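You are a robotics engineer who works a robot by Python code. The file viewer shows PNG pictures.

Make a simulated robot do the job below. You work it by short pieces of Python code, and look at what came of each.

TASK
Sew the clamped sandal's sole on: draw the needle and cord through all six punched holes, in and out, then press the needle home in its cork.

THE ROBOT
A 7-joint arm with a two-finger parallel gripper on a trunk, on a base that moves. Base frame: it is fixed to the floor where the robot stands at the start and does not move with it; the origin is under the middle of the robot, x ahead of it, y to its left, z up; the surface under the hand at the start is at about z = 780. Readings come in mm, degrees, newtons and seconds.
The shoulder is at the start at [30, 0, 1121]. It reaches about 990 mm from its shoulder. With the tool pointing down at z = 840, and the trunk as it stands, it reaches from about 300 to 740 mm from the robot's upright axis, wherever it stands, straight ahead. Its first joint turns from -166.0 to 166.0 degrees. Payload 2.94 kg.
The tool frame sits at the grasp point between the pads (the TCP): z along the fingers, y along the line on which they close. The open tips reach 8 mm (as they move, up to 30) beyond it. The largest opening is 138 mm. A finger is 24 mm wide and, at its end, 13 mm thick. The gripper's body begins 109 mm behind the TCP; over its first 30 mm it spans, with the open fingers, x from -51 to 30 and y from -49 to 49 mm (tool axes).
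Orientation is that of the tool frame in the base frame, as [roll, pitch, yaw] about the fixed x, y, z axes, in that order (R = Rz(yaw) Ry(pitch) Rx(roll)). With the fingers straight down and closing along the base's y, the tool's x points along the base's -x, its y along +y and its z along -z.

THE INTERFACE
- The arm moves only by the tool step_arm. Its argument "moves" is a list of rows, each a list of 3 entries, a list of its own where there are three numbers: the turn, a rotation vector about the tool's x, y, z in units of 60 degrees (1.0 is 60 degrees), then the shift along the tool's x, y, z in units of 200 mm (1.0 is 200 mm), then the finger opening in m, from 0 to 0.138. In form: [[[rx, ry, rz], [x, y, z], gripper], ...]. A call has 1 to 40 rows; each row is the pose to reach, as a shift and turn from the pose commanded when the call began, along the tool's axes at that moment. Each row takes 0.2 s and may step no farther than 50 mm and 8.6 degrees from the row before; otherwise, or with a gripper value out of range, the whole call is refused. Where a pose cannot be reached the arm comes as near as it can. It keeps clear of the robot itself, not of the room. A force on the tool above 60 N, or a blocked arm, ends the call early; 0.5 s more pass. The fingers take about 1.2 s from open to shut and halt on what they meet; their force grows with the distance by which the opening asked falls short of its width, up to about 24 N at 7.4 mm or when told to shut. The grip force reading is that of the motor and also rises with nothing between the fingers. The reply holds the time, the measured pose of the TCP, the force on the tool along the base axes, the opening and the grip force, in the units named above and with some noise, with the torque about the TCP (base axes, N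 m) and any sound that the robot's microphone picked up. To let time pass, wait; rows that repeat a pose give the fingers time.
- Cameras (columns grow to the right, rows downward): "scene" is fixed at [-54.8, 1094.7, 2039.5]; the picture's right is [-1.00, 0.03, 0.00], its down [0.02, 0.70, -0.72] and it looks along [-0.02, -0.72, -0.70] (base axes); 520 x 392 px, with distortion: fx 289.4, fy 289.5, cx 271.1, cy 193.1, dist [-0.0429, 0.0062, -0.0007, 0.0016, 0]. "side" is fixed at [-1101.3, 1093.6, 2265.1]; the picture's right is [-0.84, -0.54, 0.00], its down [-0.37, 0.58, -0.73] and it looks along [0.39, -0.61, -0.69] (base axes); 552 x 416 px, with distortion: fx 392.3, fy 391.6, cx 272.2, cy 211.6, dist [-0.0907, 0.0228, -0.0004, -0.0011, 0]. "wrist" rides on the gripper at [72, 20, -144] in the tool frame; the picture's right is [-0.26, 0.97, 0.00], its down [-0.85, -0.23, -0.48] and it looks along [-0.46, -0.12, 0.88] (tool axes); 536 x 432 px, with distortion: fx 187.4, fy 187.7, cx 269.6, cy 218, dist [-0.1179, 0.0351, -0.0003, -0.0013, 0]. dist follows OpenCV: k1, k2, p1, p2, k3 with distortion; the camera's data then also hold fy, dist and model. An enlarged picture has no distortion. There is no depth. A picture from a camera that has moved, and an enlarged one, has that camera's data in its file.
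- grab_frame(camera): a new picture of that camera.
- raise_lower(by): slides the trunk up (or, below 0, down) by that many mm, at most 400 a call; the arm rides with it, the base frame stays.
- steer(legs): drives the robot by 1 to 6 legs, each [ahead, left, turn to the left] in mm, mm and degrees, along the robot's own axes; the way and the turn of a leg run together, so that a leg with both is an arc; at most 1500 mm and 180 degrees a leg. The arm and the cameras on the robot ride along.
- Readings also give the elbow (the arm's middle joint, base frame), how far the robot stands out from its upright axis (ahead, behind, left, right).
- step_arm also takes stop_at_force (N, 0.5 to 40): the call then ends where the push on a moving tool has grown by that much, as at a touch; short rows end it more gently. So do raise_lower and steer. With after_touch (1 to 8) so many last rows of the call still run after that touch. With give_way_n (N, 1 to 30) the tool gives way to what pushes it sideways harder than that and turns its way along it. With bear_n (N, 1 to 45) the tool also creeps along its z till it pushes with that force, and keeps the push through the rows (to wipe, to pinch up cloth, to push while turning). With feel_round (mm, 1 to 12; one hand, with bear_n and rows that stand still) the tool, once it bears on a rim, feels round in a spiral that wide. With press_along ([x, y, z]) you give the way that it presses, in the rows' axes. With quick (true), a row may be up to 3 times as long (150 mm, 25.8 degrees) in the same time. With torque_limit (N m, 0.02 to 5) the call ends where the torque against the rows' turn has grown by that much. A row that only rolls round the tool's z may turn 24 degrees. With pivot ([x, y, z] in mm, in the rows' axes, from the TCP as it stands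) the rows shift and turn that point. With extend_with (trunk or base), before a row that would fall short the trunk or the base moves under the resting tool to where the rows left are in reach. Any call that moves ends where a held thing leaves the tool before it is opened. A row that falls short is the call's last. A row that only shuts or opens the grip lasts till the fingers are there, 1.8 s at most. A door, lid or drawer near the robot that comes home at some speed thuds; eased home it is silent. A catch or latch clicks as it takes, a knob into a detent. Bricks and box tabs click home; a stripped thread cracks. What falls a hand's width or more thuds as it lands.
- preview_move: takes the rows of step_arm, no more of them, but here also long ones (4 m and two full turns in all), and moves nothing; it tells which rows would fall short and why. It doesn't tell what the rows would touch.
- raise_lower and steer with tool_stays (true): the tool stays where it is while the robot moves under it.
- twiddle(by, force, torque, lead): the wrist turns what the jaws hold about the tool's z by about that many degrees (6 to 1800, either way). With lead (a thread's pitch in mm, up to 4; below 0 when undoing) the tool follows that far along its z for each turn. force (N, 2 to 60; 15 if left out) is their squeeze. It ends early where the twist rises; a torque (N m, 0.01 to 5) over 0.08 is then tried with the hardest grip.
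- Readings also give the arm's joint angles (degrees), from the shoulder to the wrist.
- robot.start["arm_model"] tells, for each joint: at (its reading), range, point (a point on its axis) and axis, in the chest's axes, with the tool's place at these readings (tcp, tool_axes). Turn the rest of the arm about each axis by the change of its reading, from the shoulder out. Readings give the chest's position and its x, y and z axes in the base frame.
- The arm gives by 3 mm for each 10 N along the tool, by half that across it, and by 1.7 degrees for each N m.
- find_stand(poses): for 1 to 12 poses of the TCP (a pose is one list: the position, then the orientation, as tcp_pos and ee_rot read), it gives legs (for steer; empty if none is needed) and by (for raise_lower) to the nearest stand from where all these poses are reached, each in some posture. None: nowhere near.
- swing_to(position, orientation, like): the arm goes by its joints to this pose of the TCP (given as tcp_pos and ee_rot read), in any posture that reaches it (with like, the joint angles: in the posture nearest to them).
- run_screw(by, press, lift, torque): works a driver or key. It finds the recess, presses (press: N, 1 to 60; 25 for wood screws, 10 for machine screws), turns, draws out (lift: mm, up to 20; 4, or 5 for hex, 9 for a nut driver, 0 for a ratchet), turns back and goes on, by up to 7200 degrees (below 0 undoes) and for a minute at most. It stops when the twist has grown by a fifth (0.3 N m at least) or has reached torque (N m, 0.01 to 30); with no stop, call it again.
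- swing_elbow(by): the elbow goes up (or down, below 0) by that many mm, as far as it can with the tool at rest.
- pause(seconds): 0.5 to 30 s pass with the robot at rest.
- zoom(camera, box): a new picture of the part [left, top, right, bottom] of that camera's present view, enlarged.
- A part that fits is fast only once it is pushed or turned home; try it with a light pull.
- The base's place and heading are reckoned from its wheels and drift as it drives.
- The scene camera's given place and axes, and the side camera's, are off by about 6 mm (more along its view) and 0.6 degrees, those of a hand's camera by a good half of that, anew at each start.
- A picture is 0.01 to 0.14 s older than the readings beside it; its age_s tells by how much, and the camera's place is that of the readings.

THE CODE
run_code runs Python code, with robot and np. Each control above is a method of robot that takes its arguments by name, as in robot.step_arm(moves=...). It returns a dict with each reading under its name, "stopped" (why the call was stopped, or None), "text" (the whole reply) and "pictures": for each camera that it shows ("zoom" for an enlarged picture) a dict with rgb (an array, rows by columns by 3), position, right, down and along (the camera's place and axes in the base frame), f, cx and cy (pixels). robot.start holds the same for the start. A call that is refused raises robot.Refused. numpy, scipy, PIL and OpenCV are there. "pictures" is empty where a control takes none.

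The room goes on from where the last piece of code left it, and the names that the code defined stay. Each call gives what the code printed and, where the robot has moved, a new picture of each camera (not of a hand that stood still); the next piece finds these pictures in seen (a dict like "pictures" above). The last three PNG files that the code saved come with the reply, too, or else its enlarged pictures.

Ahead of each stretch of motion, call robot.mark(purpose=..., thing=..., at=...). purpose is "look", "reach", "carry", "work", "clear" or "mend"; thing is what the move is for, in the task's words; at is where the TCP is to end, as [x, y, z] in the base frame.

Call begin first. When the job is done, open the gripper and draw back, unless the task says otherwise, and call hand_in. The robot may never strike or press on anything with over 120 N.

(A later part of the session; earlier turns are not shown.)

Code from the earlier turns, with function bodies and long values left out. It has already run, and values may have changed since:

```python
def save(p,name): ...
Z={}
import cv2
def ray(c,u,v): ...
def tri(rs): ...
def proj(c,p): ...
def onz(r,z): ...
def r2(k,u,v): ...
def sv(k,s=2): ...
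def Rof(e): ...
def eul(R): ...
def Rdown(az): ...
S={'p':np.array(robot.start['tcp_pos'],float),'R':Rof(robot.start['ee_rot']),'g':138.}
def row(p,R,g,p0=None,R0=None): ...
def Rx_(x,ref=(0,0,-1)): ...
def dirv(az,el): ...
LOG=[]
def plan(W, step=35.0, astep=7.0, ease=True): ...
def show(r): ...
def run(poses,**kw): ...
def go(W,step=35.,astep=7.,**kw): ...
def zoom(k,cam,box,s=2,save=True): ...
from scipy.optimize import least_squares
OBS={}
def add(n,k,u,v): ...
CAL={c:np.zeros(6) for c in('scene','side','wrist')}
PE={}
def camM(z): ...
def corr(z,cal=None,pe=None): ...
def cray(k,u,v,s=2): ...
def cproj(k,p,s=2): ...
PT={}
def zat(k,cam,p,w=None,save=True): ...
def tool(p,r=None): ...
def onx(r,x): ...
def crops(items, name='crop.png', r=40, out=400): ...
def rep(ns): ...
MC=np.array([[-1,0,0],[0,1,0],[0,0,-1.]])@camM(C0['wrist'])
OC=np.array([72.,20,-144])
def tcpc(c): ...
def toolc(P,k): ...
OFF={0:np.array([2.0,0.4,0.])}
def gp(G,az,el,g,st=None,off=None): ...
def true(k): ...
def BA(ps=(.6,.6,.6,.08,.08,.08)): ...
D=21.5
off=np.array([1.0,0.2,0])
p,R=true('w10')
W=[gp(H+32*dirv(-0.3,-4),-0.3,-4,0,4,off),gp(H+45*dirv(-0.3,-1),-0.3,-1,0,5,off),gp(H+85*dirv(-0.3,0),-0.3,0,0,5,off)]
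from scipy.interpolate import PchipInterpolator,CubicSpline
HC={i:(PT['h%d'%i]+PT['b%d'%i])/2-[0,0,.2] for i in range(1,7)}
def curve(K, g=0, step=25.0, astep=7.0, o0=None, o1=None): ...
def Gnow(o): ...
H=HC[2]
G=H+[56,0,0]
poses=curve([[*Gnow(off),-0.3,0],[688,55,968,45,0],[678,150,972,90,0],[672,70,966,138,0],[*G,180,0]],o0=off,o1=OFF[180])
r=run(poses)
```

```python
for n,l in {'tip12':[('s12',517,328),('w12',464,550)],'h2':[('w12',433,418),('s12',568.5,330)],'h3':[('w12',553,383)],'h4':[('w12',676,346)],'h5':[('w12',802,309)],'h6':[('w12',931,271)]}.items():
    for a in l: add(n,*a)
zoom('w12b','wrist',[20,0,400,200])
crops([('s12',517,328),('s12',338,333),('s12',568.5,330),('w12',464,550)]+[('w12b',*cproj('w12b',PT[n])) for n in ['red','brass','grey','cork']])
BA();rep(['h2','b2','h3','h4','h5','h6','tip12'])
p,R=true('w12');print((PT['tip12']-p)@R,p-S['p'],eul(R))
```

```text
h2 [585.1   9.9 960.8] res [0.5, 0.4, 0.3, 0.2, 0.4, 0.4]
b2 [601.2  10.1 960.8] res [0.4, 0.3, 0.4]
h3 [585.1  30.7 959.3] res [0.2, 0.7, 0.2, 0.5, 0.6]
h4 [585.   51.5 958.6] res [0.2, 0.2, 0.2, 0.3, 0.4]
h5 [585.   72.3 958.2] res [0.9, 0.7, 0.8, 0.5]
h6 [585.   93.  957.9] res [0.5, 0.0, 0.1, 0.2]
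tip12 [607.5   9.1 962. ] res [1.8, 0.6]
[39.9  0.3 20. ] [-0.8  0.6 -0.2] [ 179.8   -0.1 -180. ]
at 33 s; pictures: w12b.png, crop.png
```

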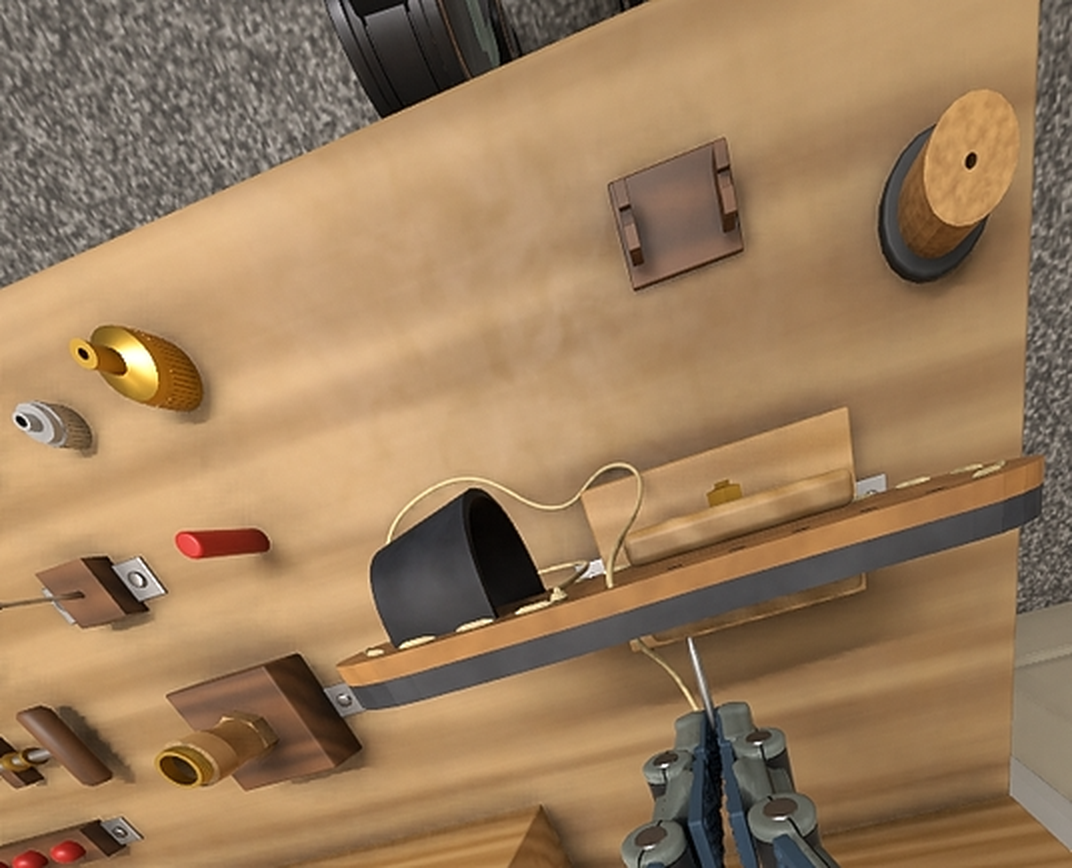

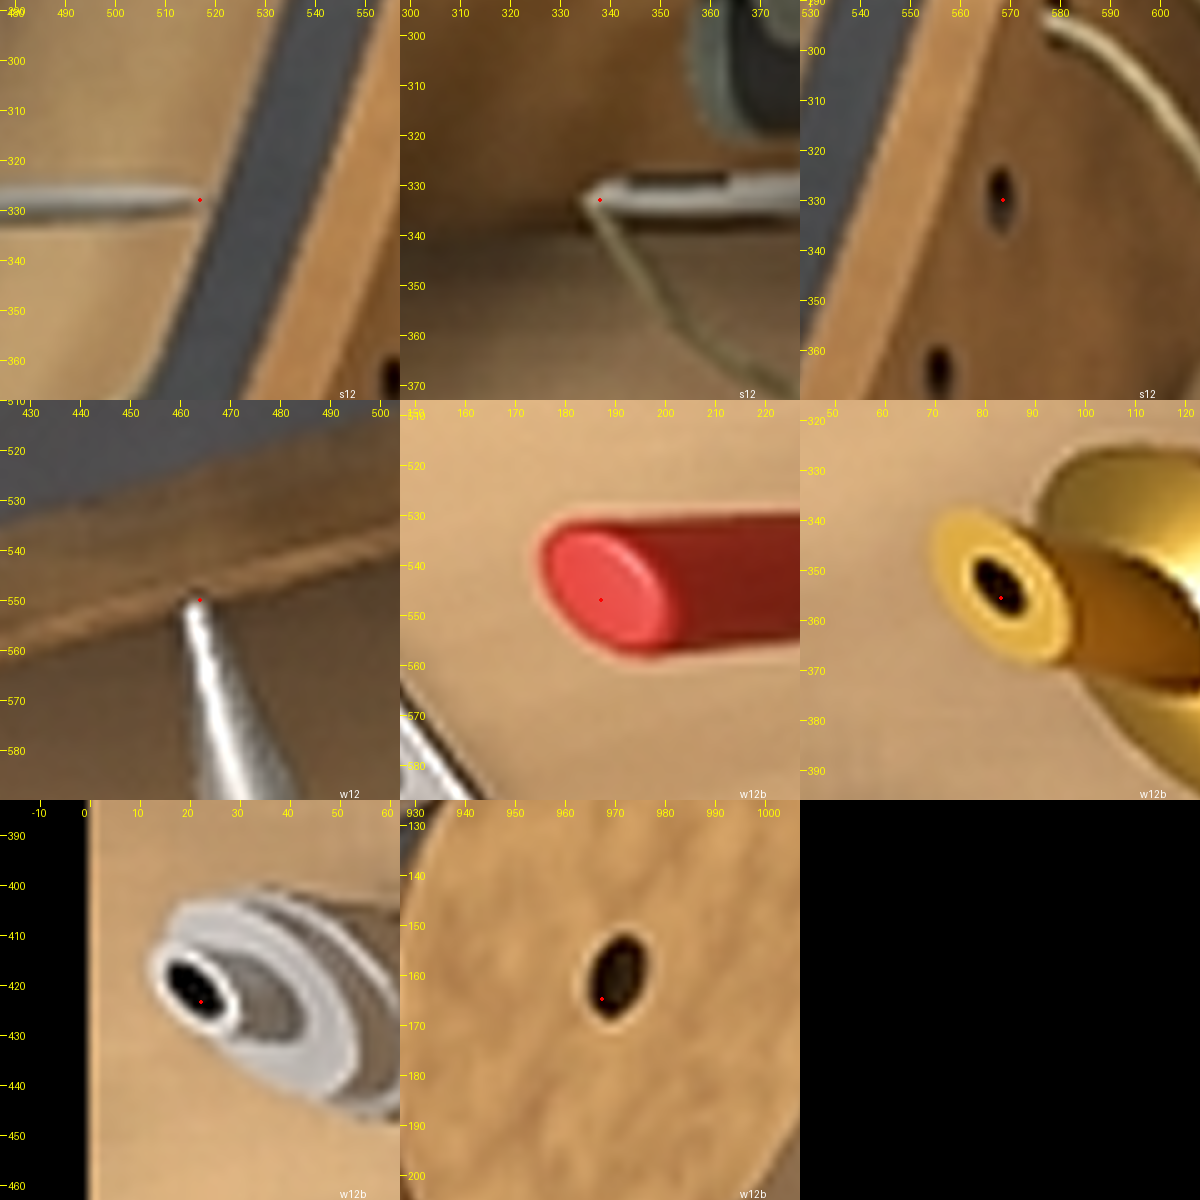

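```python
for n,uv in {'red':(187.5,544),'brass':(83,353.5),'grey':(21,421),'cork':(970.5,160),'boltB':(345,698),'boltC':(138,579),'rest_a':(724,139),'rest_b':(743,251),'rest_c':(634,290),'rest_d':(609,184)}.items(): add(n,'w12b',*uv)
add('tip12','s12',519,327.7);add('tip12','w12',462.7,549.5);add('h2','s12',568,330)
BA();rep(['h2','b2','h3','h4','h5','h6','tip12','cork','red','brass'])
p,R=true('w12');print((PT['tip12']-p)@R,p-S['p'],eul(R))
def ony(r,y):
    o,d=r; return o+d*(y-o[1])/d[1]
print(ony(cray('s12',336.5,333),PT['tip12'][1]))
```

```text
h2 [585.1  10.  960.8] res [0.5, 0.4, 0.4, 0.2, 0.5, 0.9]
b2 [601.4  10.  960.8] res [0.4, 0.3, 0.4]
h3 [585.1  30.8 959.2] res [0.3, 0.7, 0.2, 0.5, 0.6]
h4 [585.1  51.6 958.6] res [0.2, 0.2, 0.1, 0.2, 0.4]
h5 [585.1  72.4 958.1] res [0.8, 0.6, 0.7, 0.6]
h6 [585.1  93.2 957.8] res [0.5, 0.1, 0.0, 0.1]
tip12 [607.3   8.9 961.8] res [0.5, 0.2]
cork [474.  169.6 820.9] res [1.3, 0.7, 0.9, 0.5, 0.3, 0.6, 1.7, 0.4, 0.3, 0.6, 0.8]
red [ 513.9 -259.9  829.7] res [0.4, 0.2, 0.9, 0.6]
brass [ 429.3 -249.5  825.4] res [0.7, 0.9, 1.3, 0.9]
[40.2  0.1 20.3] [-0.6  0.6 -0. ] [ 179.8   -0.  -180. ]
[689.8   8.9 960.5]
at 33 s; pictures: none, as the robot has not moved
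```

```python
HC={i:(PT['h%d'%i]+PT['b%d'%i])/2-[0,0,.2] for i in range(1,7)}
p=S['p']+[0,1.1,-1.0]
robot.mark(purpose='work',thing='needle into hole 2',at=(p+[-33.4,0,0]).tolist())
r=go([(p+[-2.5,0,0],None,0,3),(p+[-14,0,0],None,0,2),(p+[-33.4,0,0],None,0,4)],stop_at_force=8)
zat('s13','scene',[620,0,920]);zat('w13','wrist',[590,30,964],w=200)
```

```text
t 36.3 stop None pos [614.9, 9.5, 979.6] rot [179.7, 0.0, -180.0] F [0.3, 0.4, -0.3] T [0.03, -0.03, -0.02] w 3.6 gf 21.2 q [-2.6, 39.7, -2.8, 76.6, 2.2, 63.9, -0.5]
cmd [614.7   9.3 981.1] [180.   0. 180.]
at 36 s; pictures: scene, wrist, side, s13.png, w13.png
```

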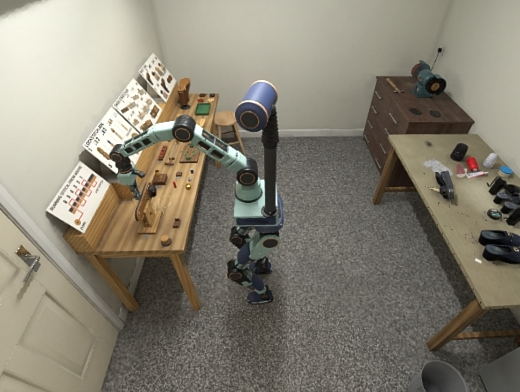

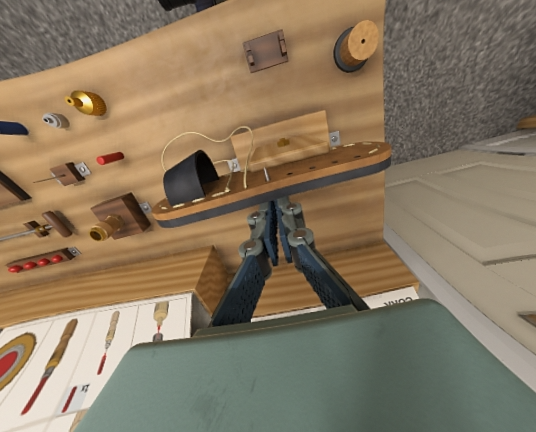

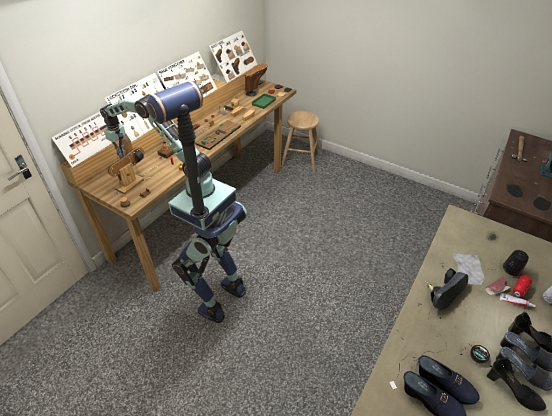

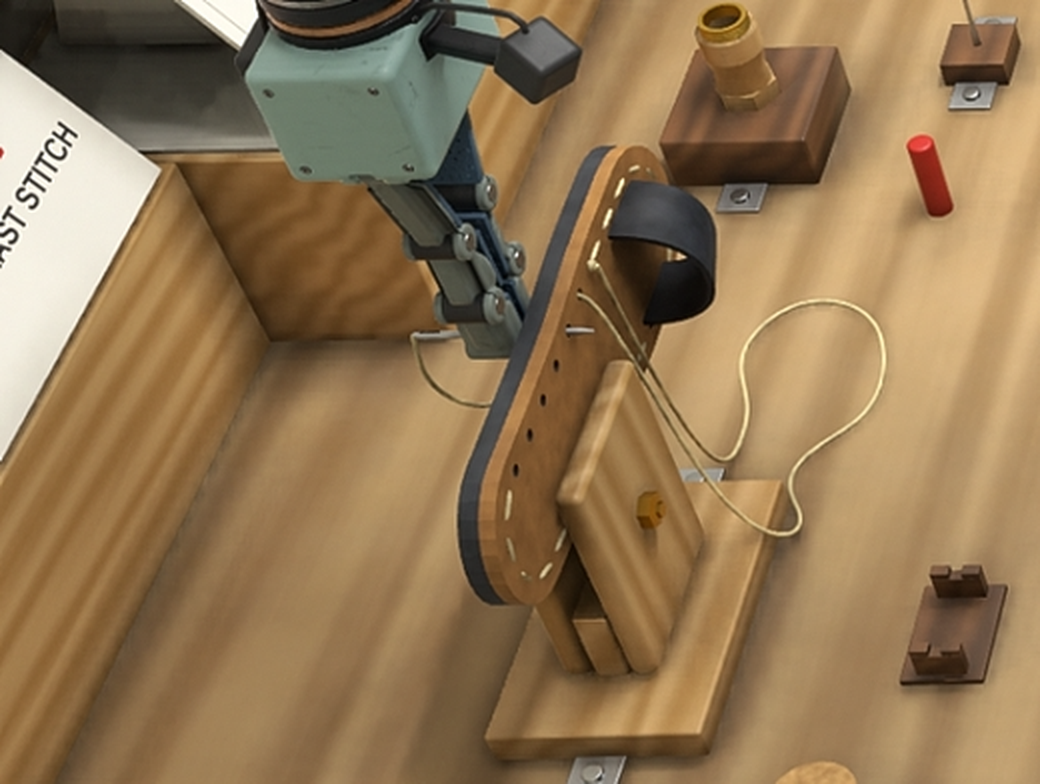

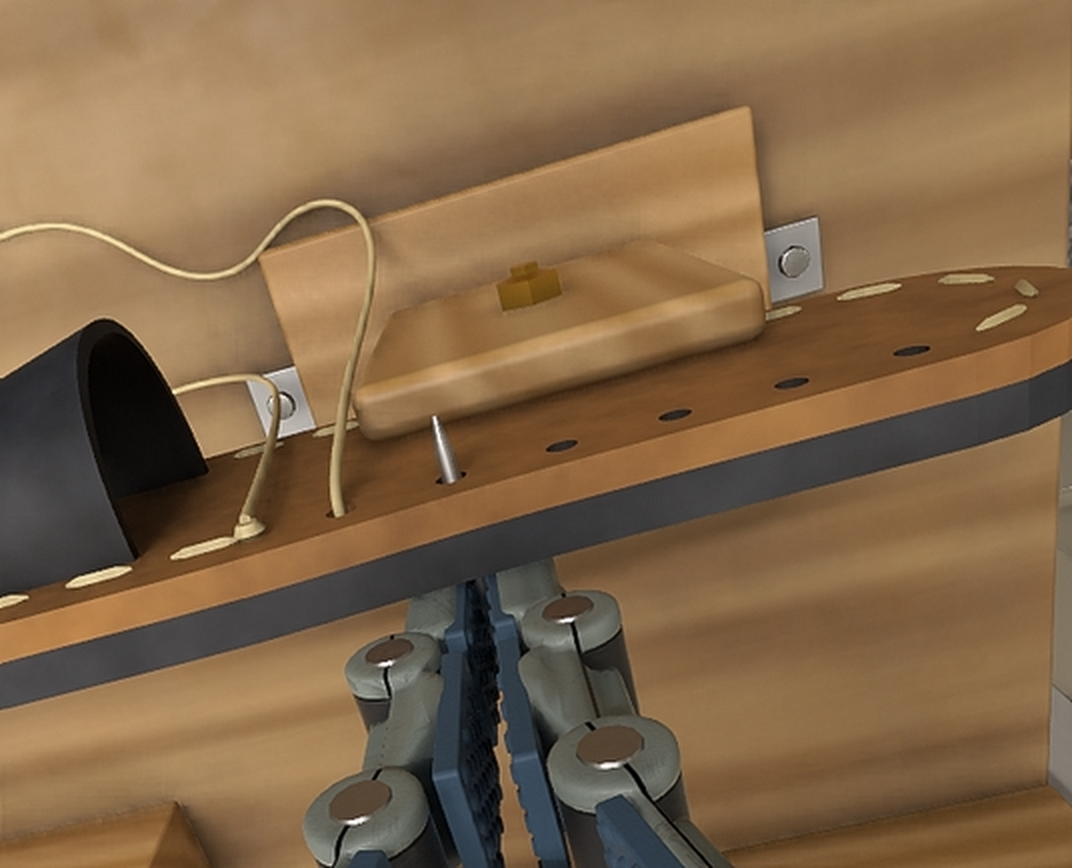

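```python
OFF[180]=np.array([-0.5,0.7,-0.3]);H=HC[2]
e=ony(cray('s13',414,336),H[1]);print(e,ony(cray('s13',595,330.5),H[1]))
D=20.1
def tailpose(H,az,ex,g):
    L=abs(ex-H[0])-0.3+2.5
    return gp(H-L*dirv(az,7.5),az,7.5,g,12)
w=tailpose(H,180,e[0],10)
robot.mark(purpose='reach',thing='eye end of the needle',at=w[0].tolist())
r=go([(S['p'],None,10),w])
zat('s14','scene',[620,0,920]);zat('w14','wrist',[610,20,960],w=200)
```

```text
[655.3  10.  958.7] [573.6  10.  960.1]
t 38.0 stop None pos [660.7, 9.8, 972.2] rot [179.9, -7.6, 179.9] F [-0.2, 0.7, -0.6] T [-0.03, 0.05, -0.02] w 10.2 gf 0.1 q [-1.9, 56.4, -2.6, 47.4, 2.2, 83.8, 0.0]
cmd [660.1   9.3 972.4] [180.   -7.5 180. ]
at 38 s; pictures: scene, wrist, side, s14.png, w14.png
```

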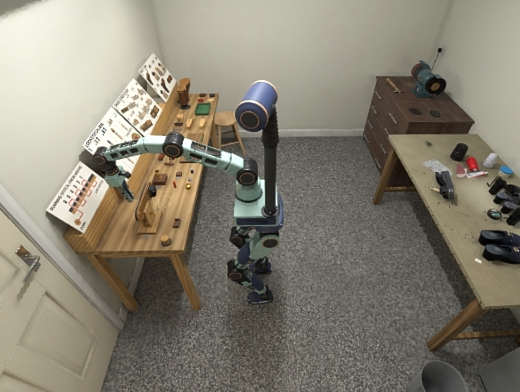

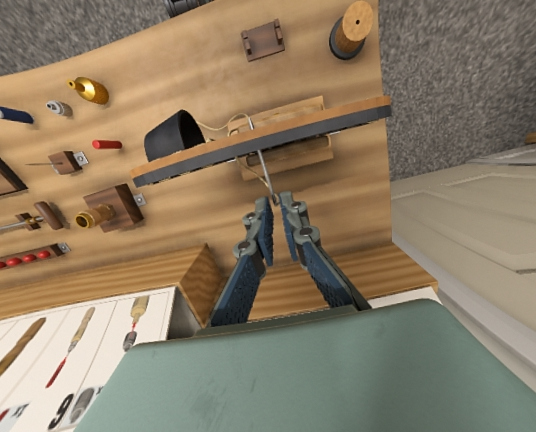

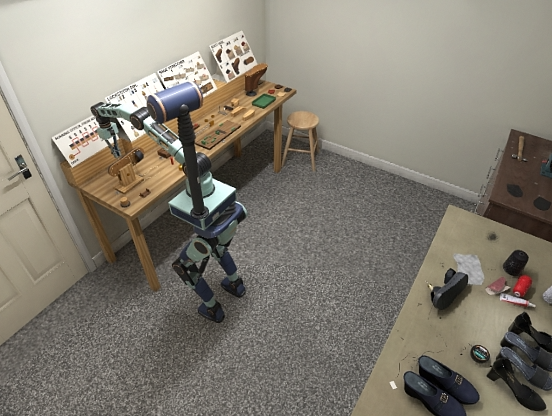

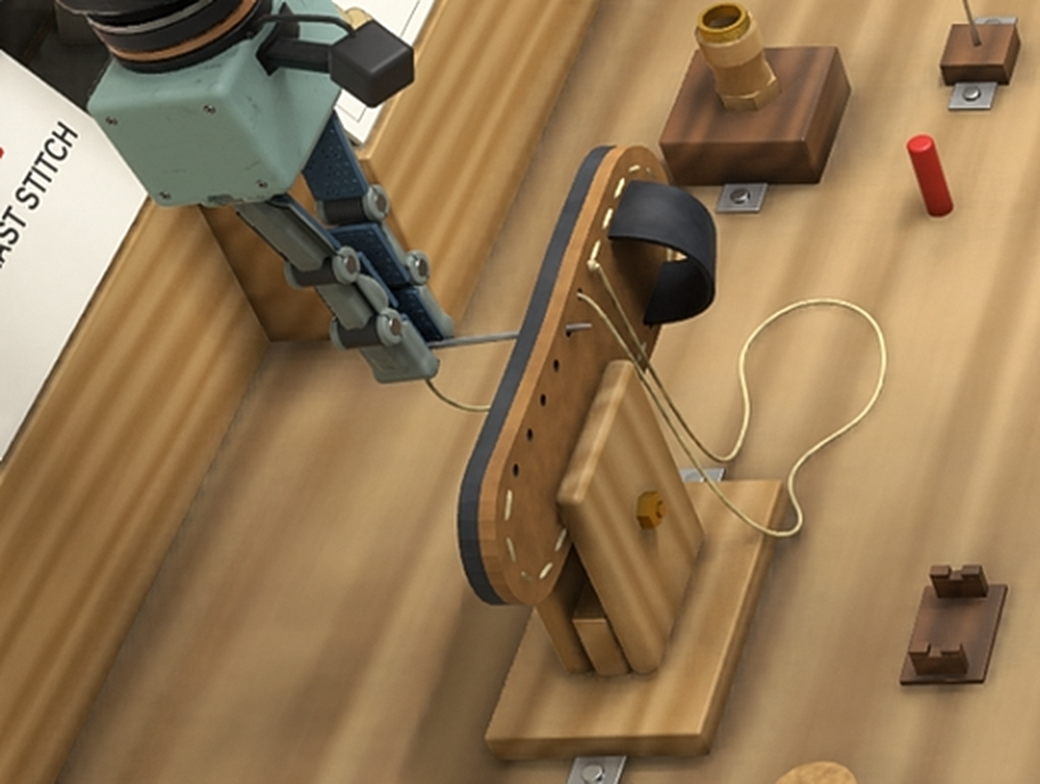

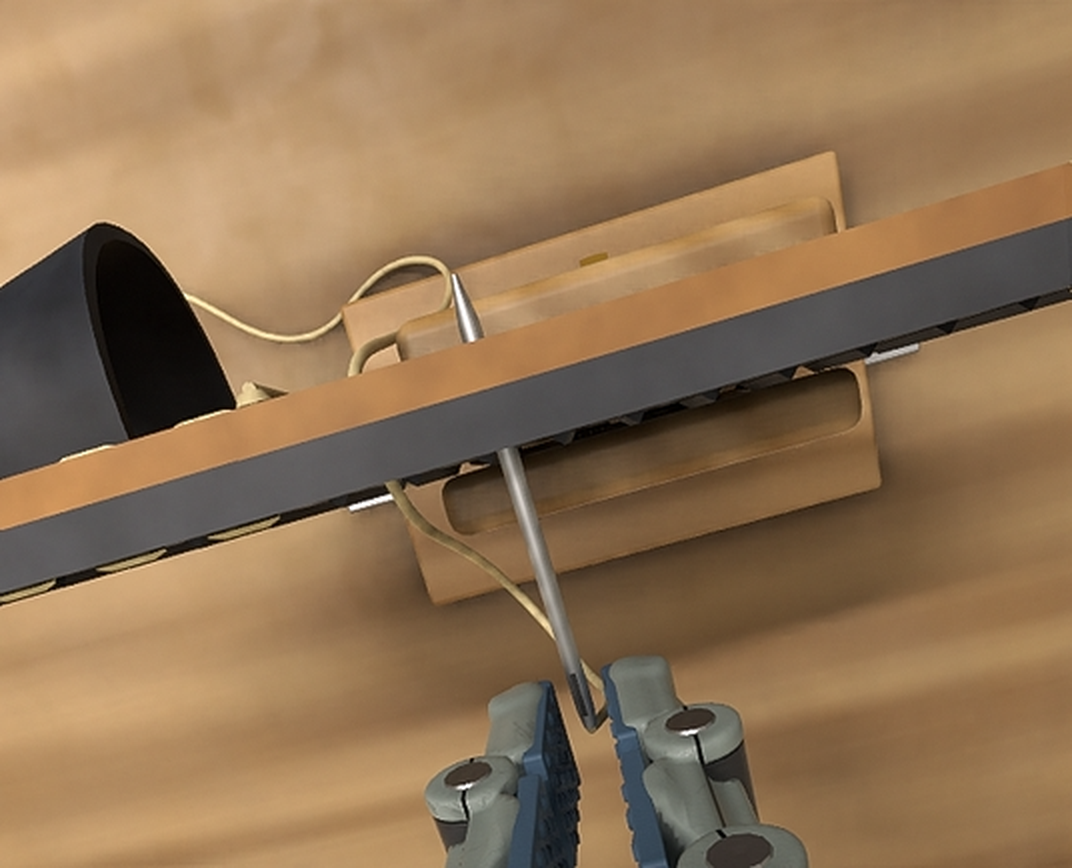

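```python
def tray(k,u,v):
    z=Z[k];c=CAL['wrist'];u=(u+.5)/2-.5;v=(v+.5)/2-.5
    d=MC@cv2.Rodrigues(np.radians(c[3:]))[0]@np.array([(u-z['cx'])/z['f'],(v-z['cy'])/z['f'],1])
    return OC+MC@c[:3],d/np.linalg.norm(d)
e=onz(tray('w14',592,730),19.3);print(e,onz(tray('w14',454,273),19.3))
assert -2<e[0]<5
def push(i,az,L=21.0):
    H=HC[i]
    W=[gp(H-52*dirv(az,2.5),az,2.5,0,4),gp(H-40*dirv(az,0),az,0,0,4),gp(H-L*dirv(az,0),az,0,0,4)]
    r=go([(S['p'],None,0)])
    assert r['grip_width']>1.5
    robot.mark(purpose='work',thing='needle through hole %d'%i,at=W[-1][0].tolist())
    return go(W,stop_at_force=8)
r=push(2,180)
zat('s15','scene',[580,0,920]);zat('w15','wrist',[570,20,960],w=200)
```

```text
[ 1.4  0.8 19.3] [83.2 -0.8 19.3]
t 39.0 stop None pos [660.4, 9.8, 972.1] rot [-180.0, -7.6, 179.9] F [0.0, 0.1, -0.1] T [0.0, -0.01, -0.02] w 3.0 gf 20.8 q [-1.9, 56.3, -2.6, 47.5, 2.2, 83.8, 0.0]
cmd [660.1   9.3 972.4] [180.   -7.5 180. ]
t 41.9 stop None pos [614.8, 9.2, 979.3] rot [179.9, 0.0, -179.9] F [-0.1, -0.6, 0.2] T [-0.01, -0.03, -0.03] w 3.0 gf 21.4 q [-3.8, 39.8, -4.7, 76.4, 3.3, 63.9, -1.2]
cmd [614.8   9.3 981. ] [180.   0. 180.]
at 42 s; pictures: scene, wrist, side, s15.png, w15.png
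```

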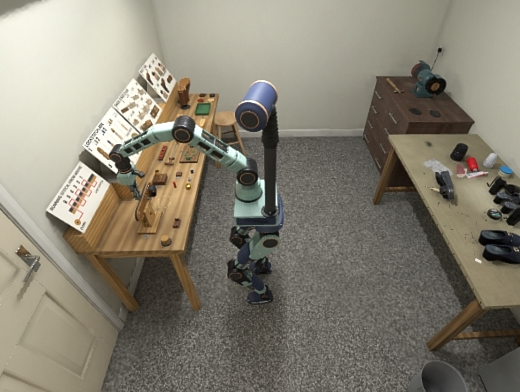

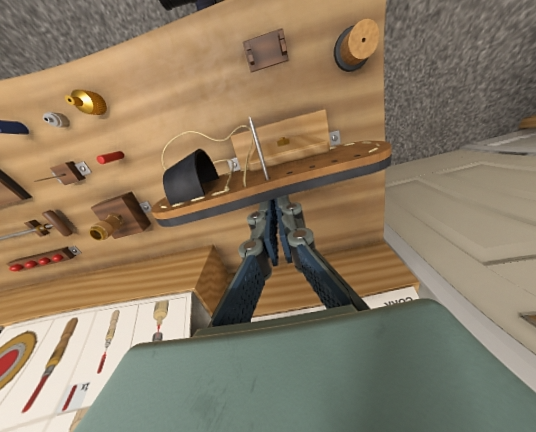

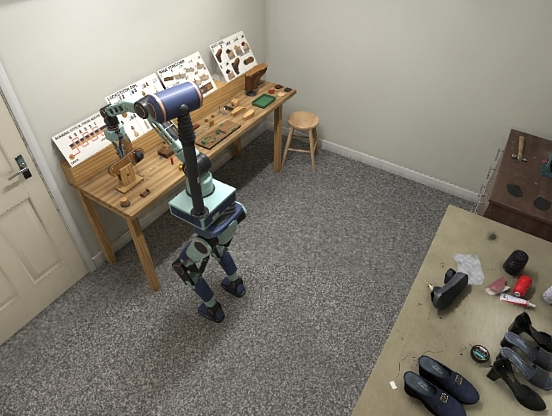

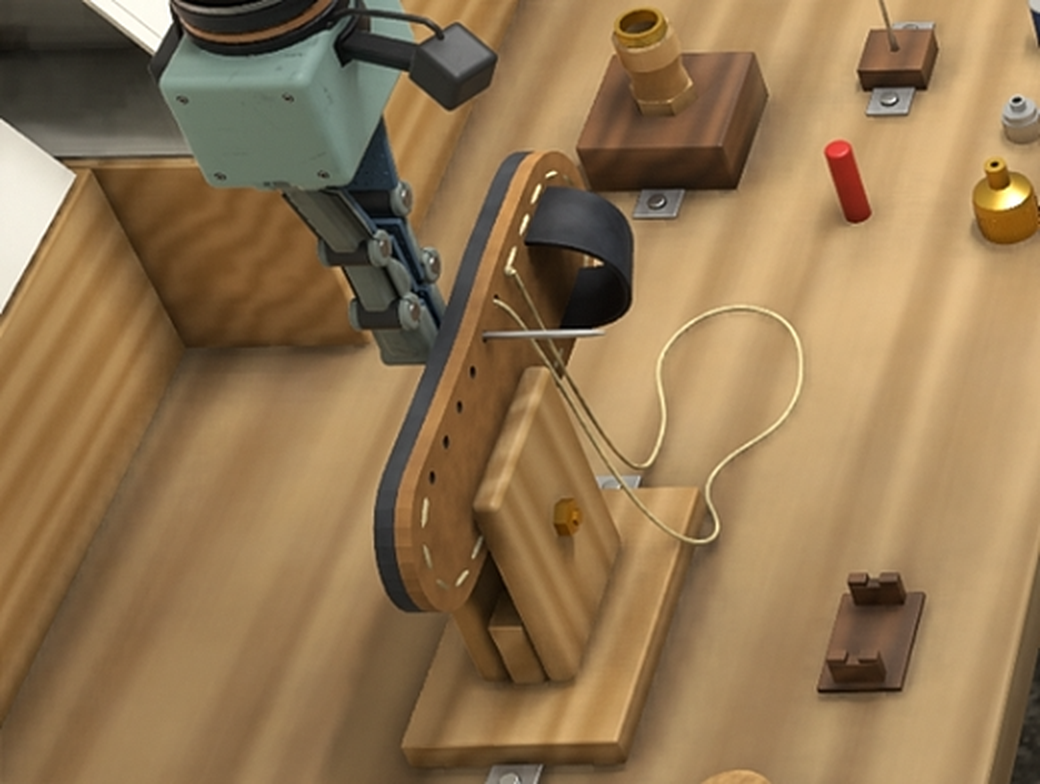

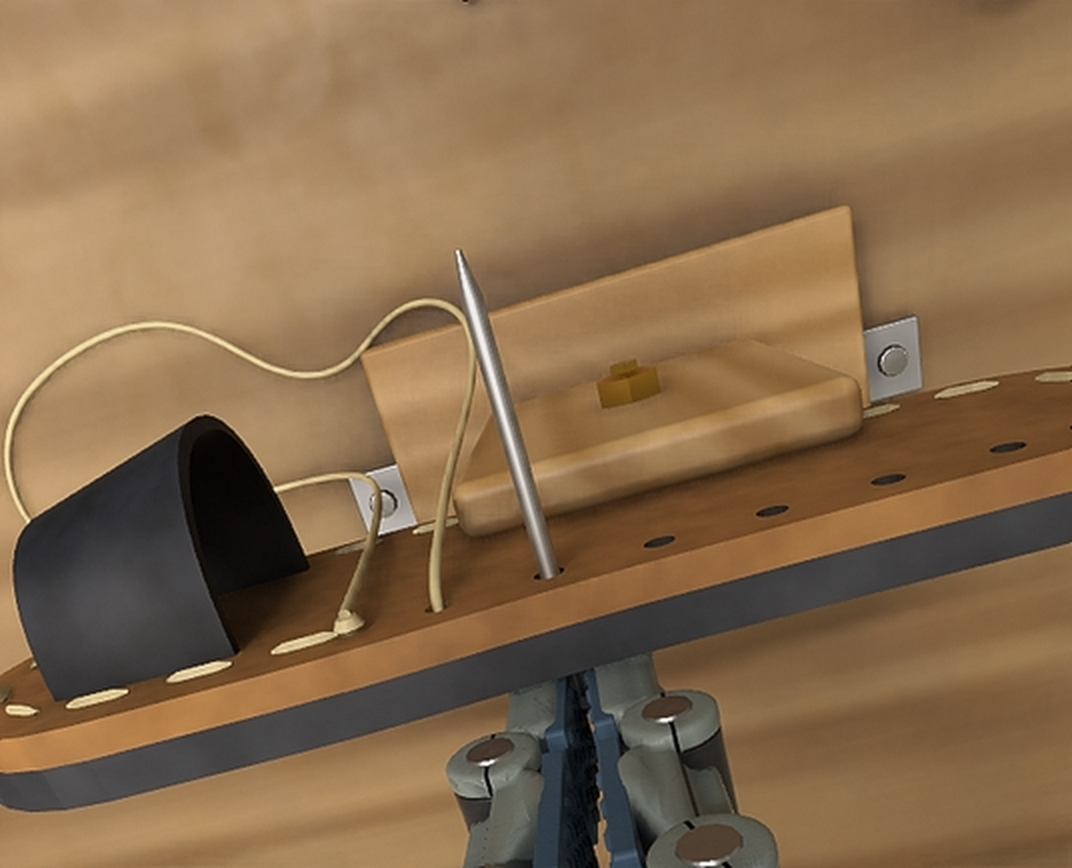

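```python
def hop(i,az,off,el=-8,L=22.0):
    global D
    H=HC[i];p=S['p'].copy();s=np.sign(np.cos(np.radians(az)));D=21.5
    G=H+L*dirv(az,-8.2)
    w=gp(G+[s*1,0,17],az,el,12,14,off)
    robot.mark(purpose='reach',thing='needle beyond hole %d'%i,at=gp(G,az,el,12,None,off)[0].tolist())
    return go([(p,None,10),(p+[-2*s,0,16],None,10,16.2),(p+[3*s,0,28],None,12,16),(p+[22*s,0,33],Rx_(dirv(az,el/2)),12,20),(p+[42*s,0,28],Rx_(dirv(az,el)),12,22),w])
def take(i,az,off,el=-8,L=22.0):
    G=HC[i]+L*dirv(az,-8.2)
    r=go([gp(G,az,el,12,4.5,off)],stop_at_force=4)
    assert not r['stopped']
    r=go([(S['p'],None,0)]);assert r['grip_width']>1.5
def pull(i,az,off,L=70):
    H=HC[i]
    W=[gp(H+32*dirv(az,-4),az,-4,0,4,off),gp(H+45*dirv(az,-1),az,-1,0,5,off),gp(H+L*dirv(az,0),az,0,0,5,off)]
    robot.mark(purpose='work',thing='needle and cord out of hole %d'%i,at=W[-1][0].tolist())
    return go(W,stop_at_force=6)
off=OFF[180].copy()
hop(2,180,off)
zat('s16','scene',[580,0,920]);zat('w16','wrist',[575,30,960],w=200)
```

```text
t 43.8 stop None pos [568.7, 9.3, 995.1] rot [-179.8, 8.0, -179.9] F [-0.7, 0.6, -0.3] T [0.03, 0.01, 0.03] w 12.4 gf 0.0 q [-5.1, 26.3, -5.0, 97.0, 2.5, 48.8, -0.8]
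cmd [568.    9.3 996.1] [180.   8. 180.]
at 44 s; pictures: scene, wrist, side, s16.png, w16.png
```

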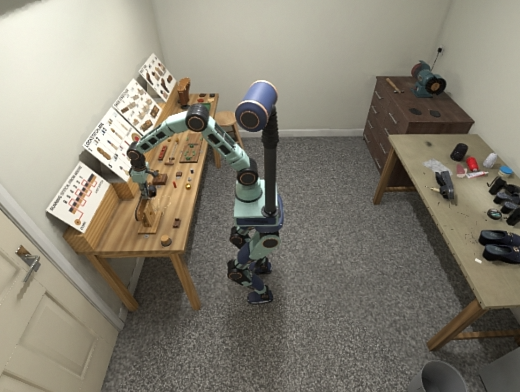

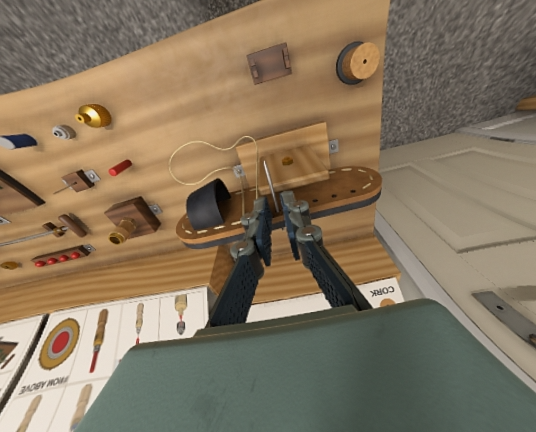

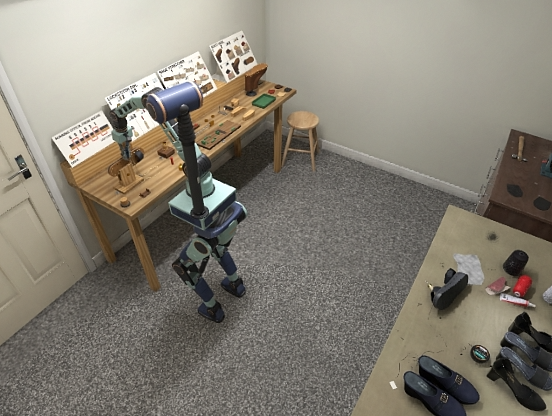

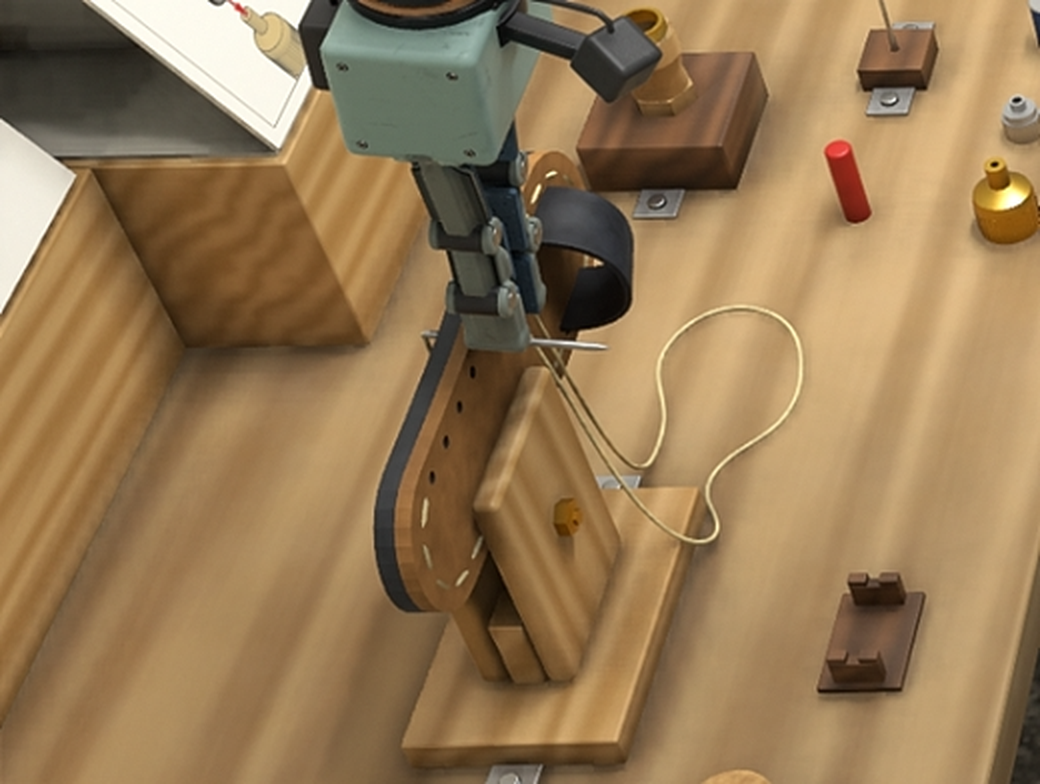

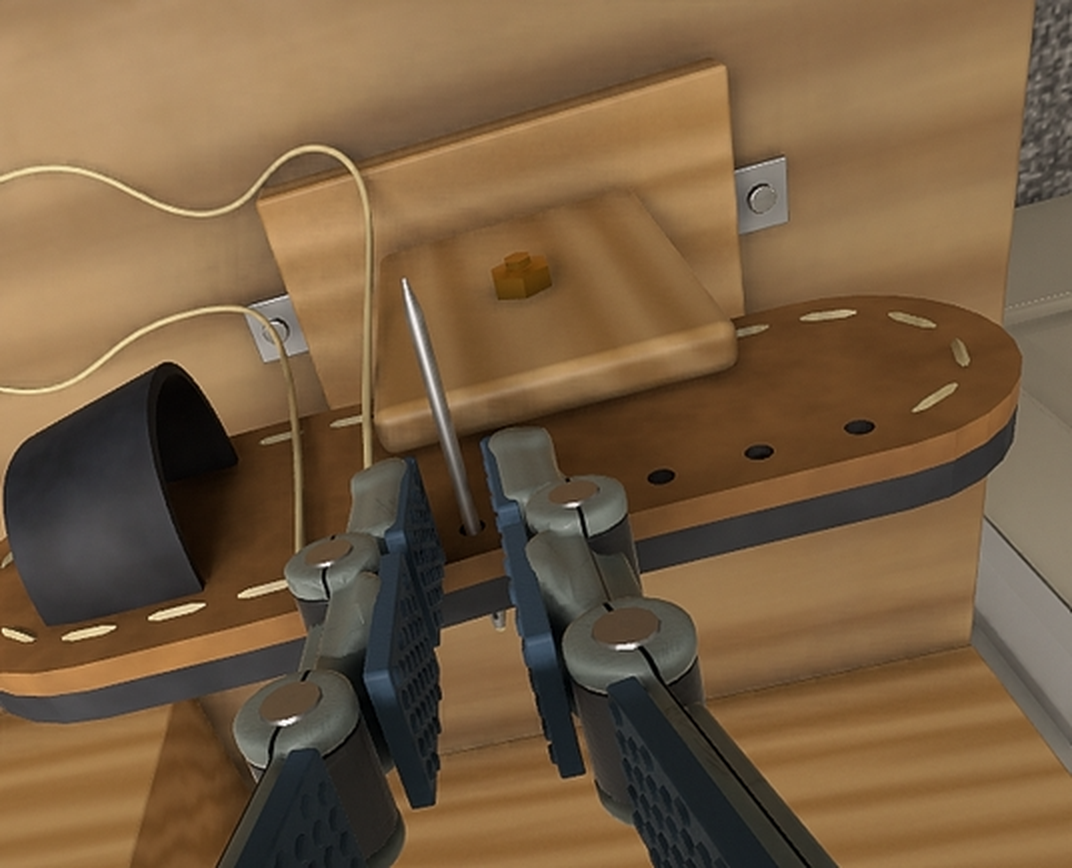

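```python
def pnp(k,obs):
    z=Z[k];ps=z['pose'];sig=np.array([.7,.7,.7,.08,.08,.08])
    def f(x):
        PE[ps]=x
        return np.r_[x/sig,np.concatenate([(cproj(k,PT[n])-uv)/1.0 for n,uv in obs.items()])]
    s=least_squares(f,np.zeros(6),diff_step=None);f(s.x)
    p,R=true(k);L=LOG[ps-1];print('res',s.fun[6:],'true-cmd',p-L[0],eul(R));return p,R
p,R=pnp('w16',{'h4':(661,477),'h5':(759,452.5),'h6':(859,427),'boltL':(763,198),'h2':(471,529)})
t=tri([cray('w16',404,278),cray('s16',607,347)]);print(t,ony(cray('s16',424,334),10))
off=np.r_[(p-S['p'])[0],0.7,-0.3];print(off)
assert abs(t[0][1]-10)<3 and abs(off[0])<2
take(2,180,off,L=21.8)
zat('s17','scene',[580,0,920],save=False);zat('w17','wrist',[575,30,960],w=200)
r=pull(2,180,off,L=80)
zat('s18','scene',[560,0,920]);zat('d18','side',[560,0,920])
```

```text
res [-0.3 -0.2  0.  -0.3  0.8  0.2 -0.4  0.2 -0.3 -0.5] true-cmd [ 0.2  1.3 -0.8] [-179.8    8.  -180. ]
(array([532. ,  10.5, 952.8]), [0.6258022358458415, 0.6258022358456308]) [611.8  10.  962.7]
[ 0.2  0.7 -0.3]
t 45.1 stop None pos [569.7, 9.0, 977.6] rot [-179.8, 7.9, -179.9] F [0.2, 0.1, 0.0] T [0.0, -0.01, 0.02] w 12.4 gf 0.1 q [-4.9, 27.7, -4.8, 97.9, 2.7, 46.6, -1.0]
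cmd [568.5   9.3 979.1] [180.   8. 180.]
t 45.9 stop None pos [569.7, 9.0, 977.3] rot [-179.7, 7.8, -180.0] F [-0.2, -0.3, -0.5] T [0.02, 0.0, 0.03] w 3.4 gf 20.7 q [-4.9, 27.8, -4.8, 97.9, 2.7, 46.6, -1.0]
cmd [568.5   9.3 979.1] [180.   8. 180.]
t 49.0 stop None pos [513.9, 9.5, 981.5] rot [-180.0, -0.1, 179.9] F [1.1, -0.3, -1.3] T [-0.04, 0.0, -0.02] w 3.4 gf 20.9 q [-4.9, 24.8, -4.7, 101.6, 2.5, 53.8, -0.9]
cmd [513.1   9.3 982.4] [180.   0. 180.]
at 49 s; pictures: scene, wrist, side, w17.png, s18.png, d18.png
```

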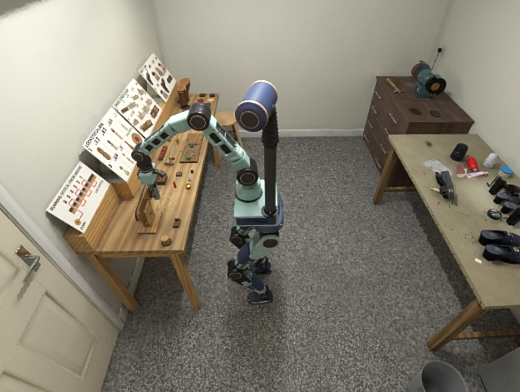

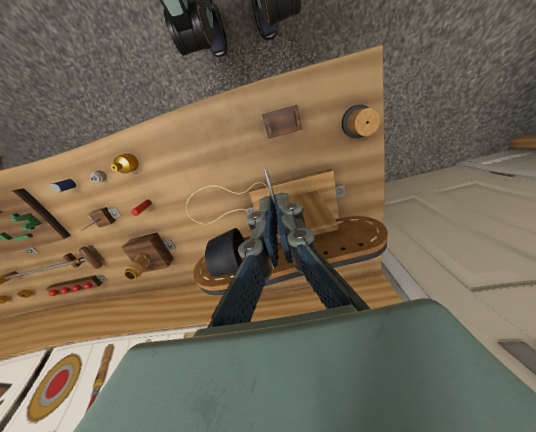

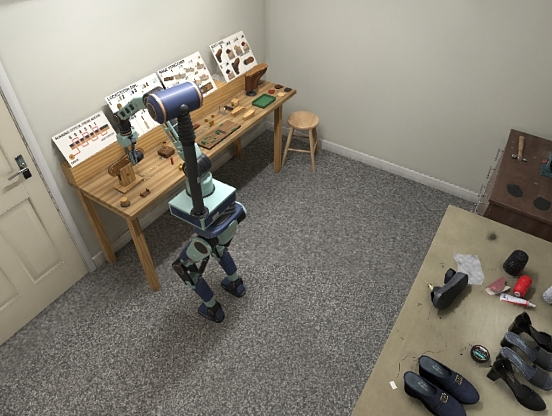

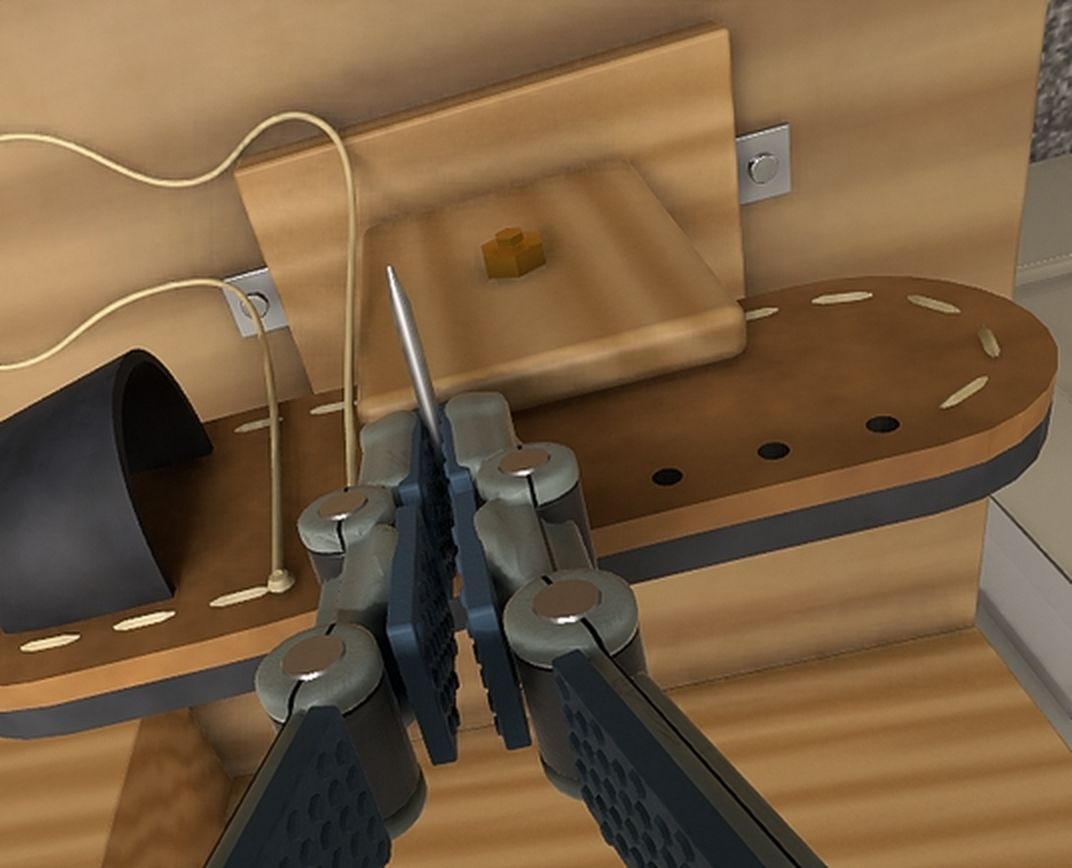

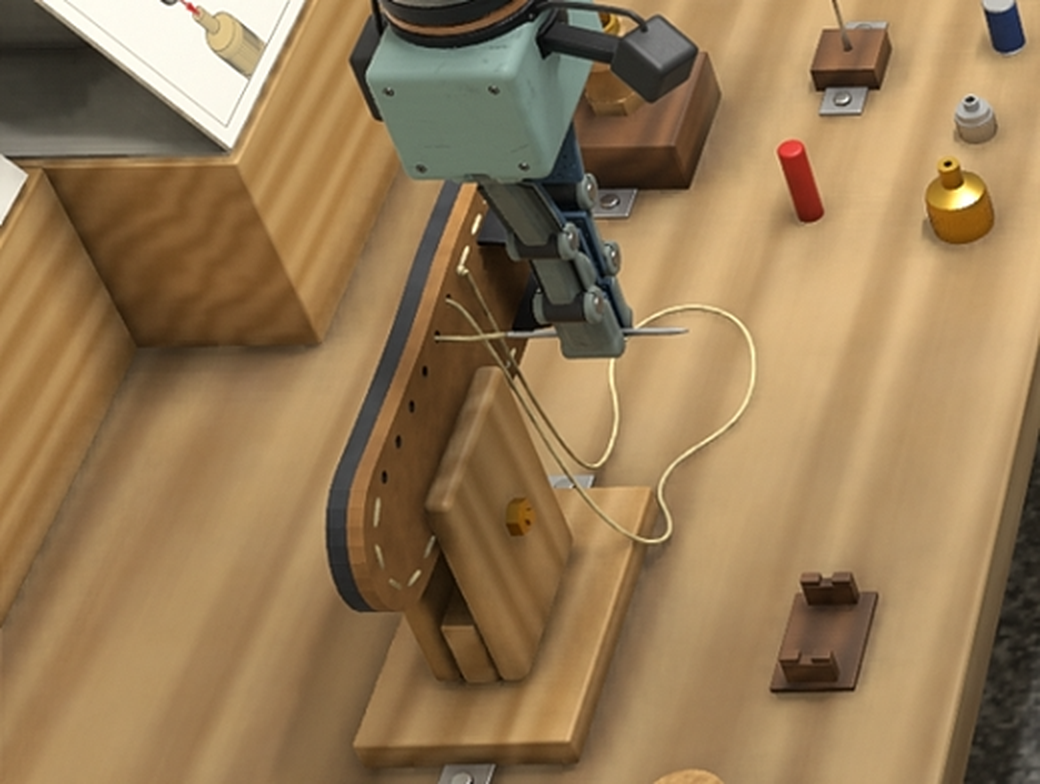

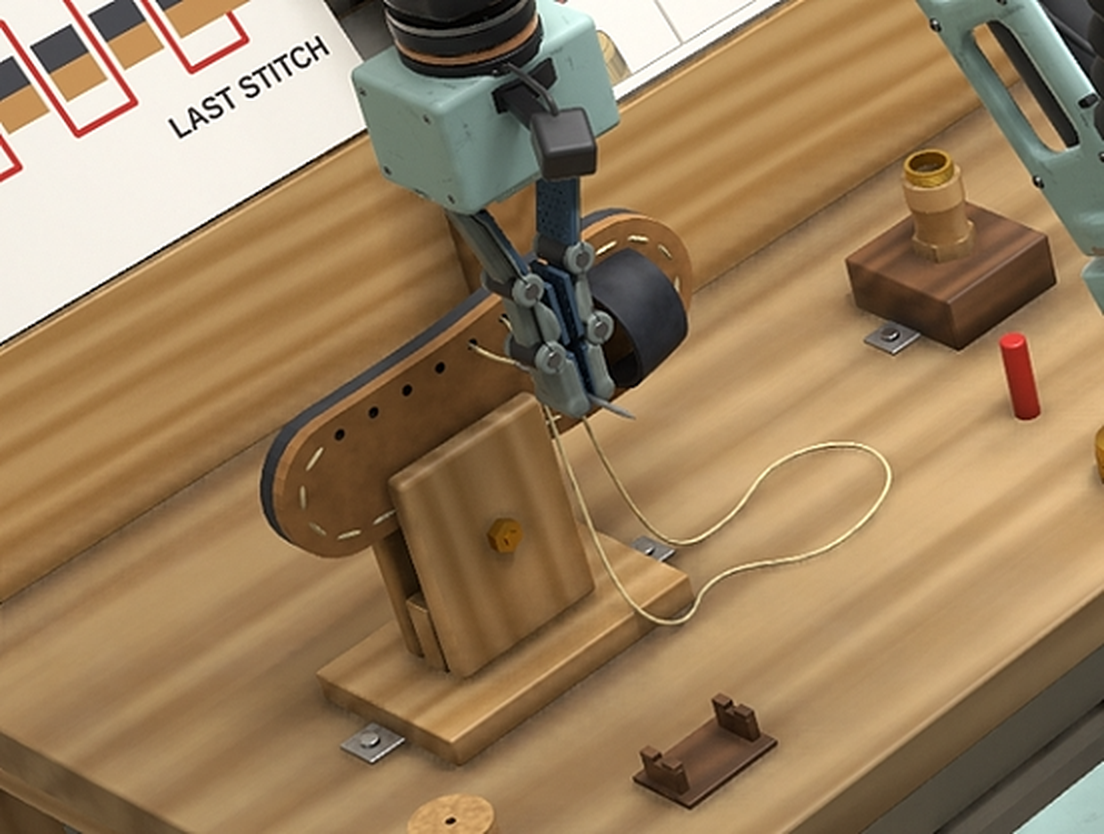

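```python
tipT=onz(tray('w17',389,266),20.3);print(tipT)
poses=curve([[*Gnow(off),180,0],[485,50,963,150,0],[425,190,970,128,0]],o0=off,o1=off,step=20)
pv=robot.preview_move(moves=[row(*q) for q in poses])['text'];print(len(poses),pv);assert pv.startswith('every')
robot.mark(purpose='work',thing='cord through holes 1 and 2',at=poses[-1][0].tolist())
r=run(poses)
zat('s19','scene',[530,40,920],w=100);zat('d19','side',[530,40,920],w=110)
```

```text
[40.   0.1 20.3]
14 every row is in reach
t 52.5 stop None pos [425.3, 189.6, 989.4] rot [179.7, 0.0, 128.0] F [0.7, -0.7, -0.3] T [0.03, -0.03, 0.02] w 3.4 gf 20.6 q [-33.4, 17.9, -9.1, 110.7, 3.6, 51.4, 74.3]
cmd [424.8 189.3 991.8] [-180.    0.  128.]
at 53 s; pictures: scene, wrist, side, s19.png, d19.png
```

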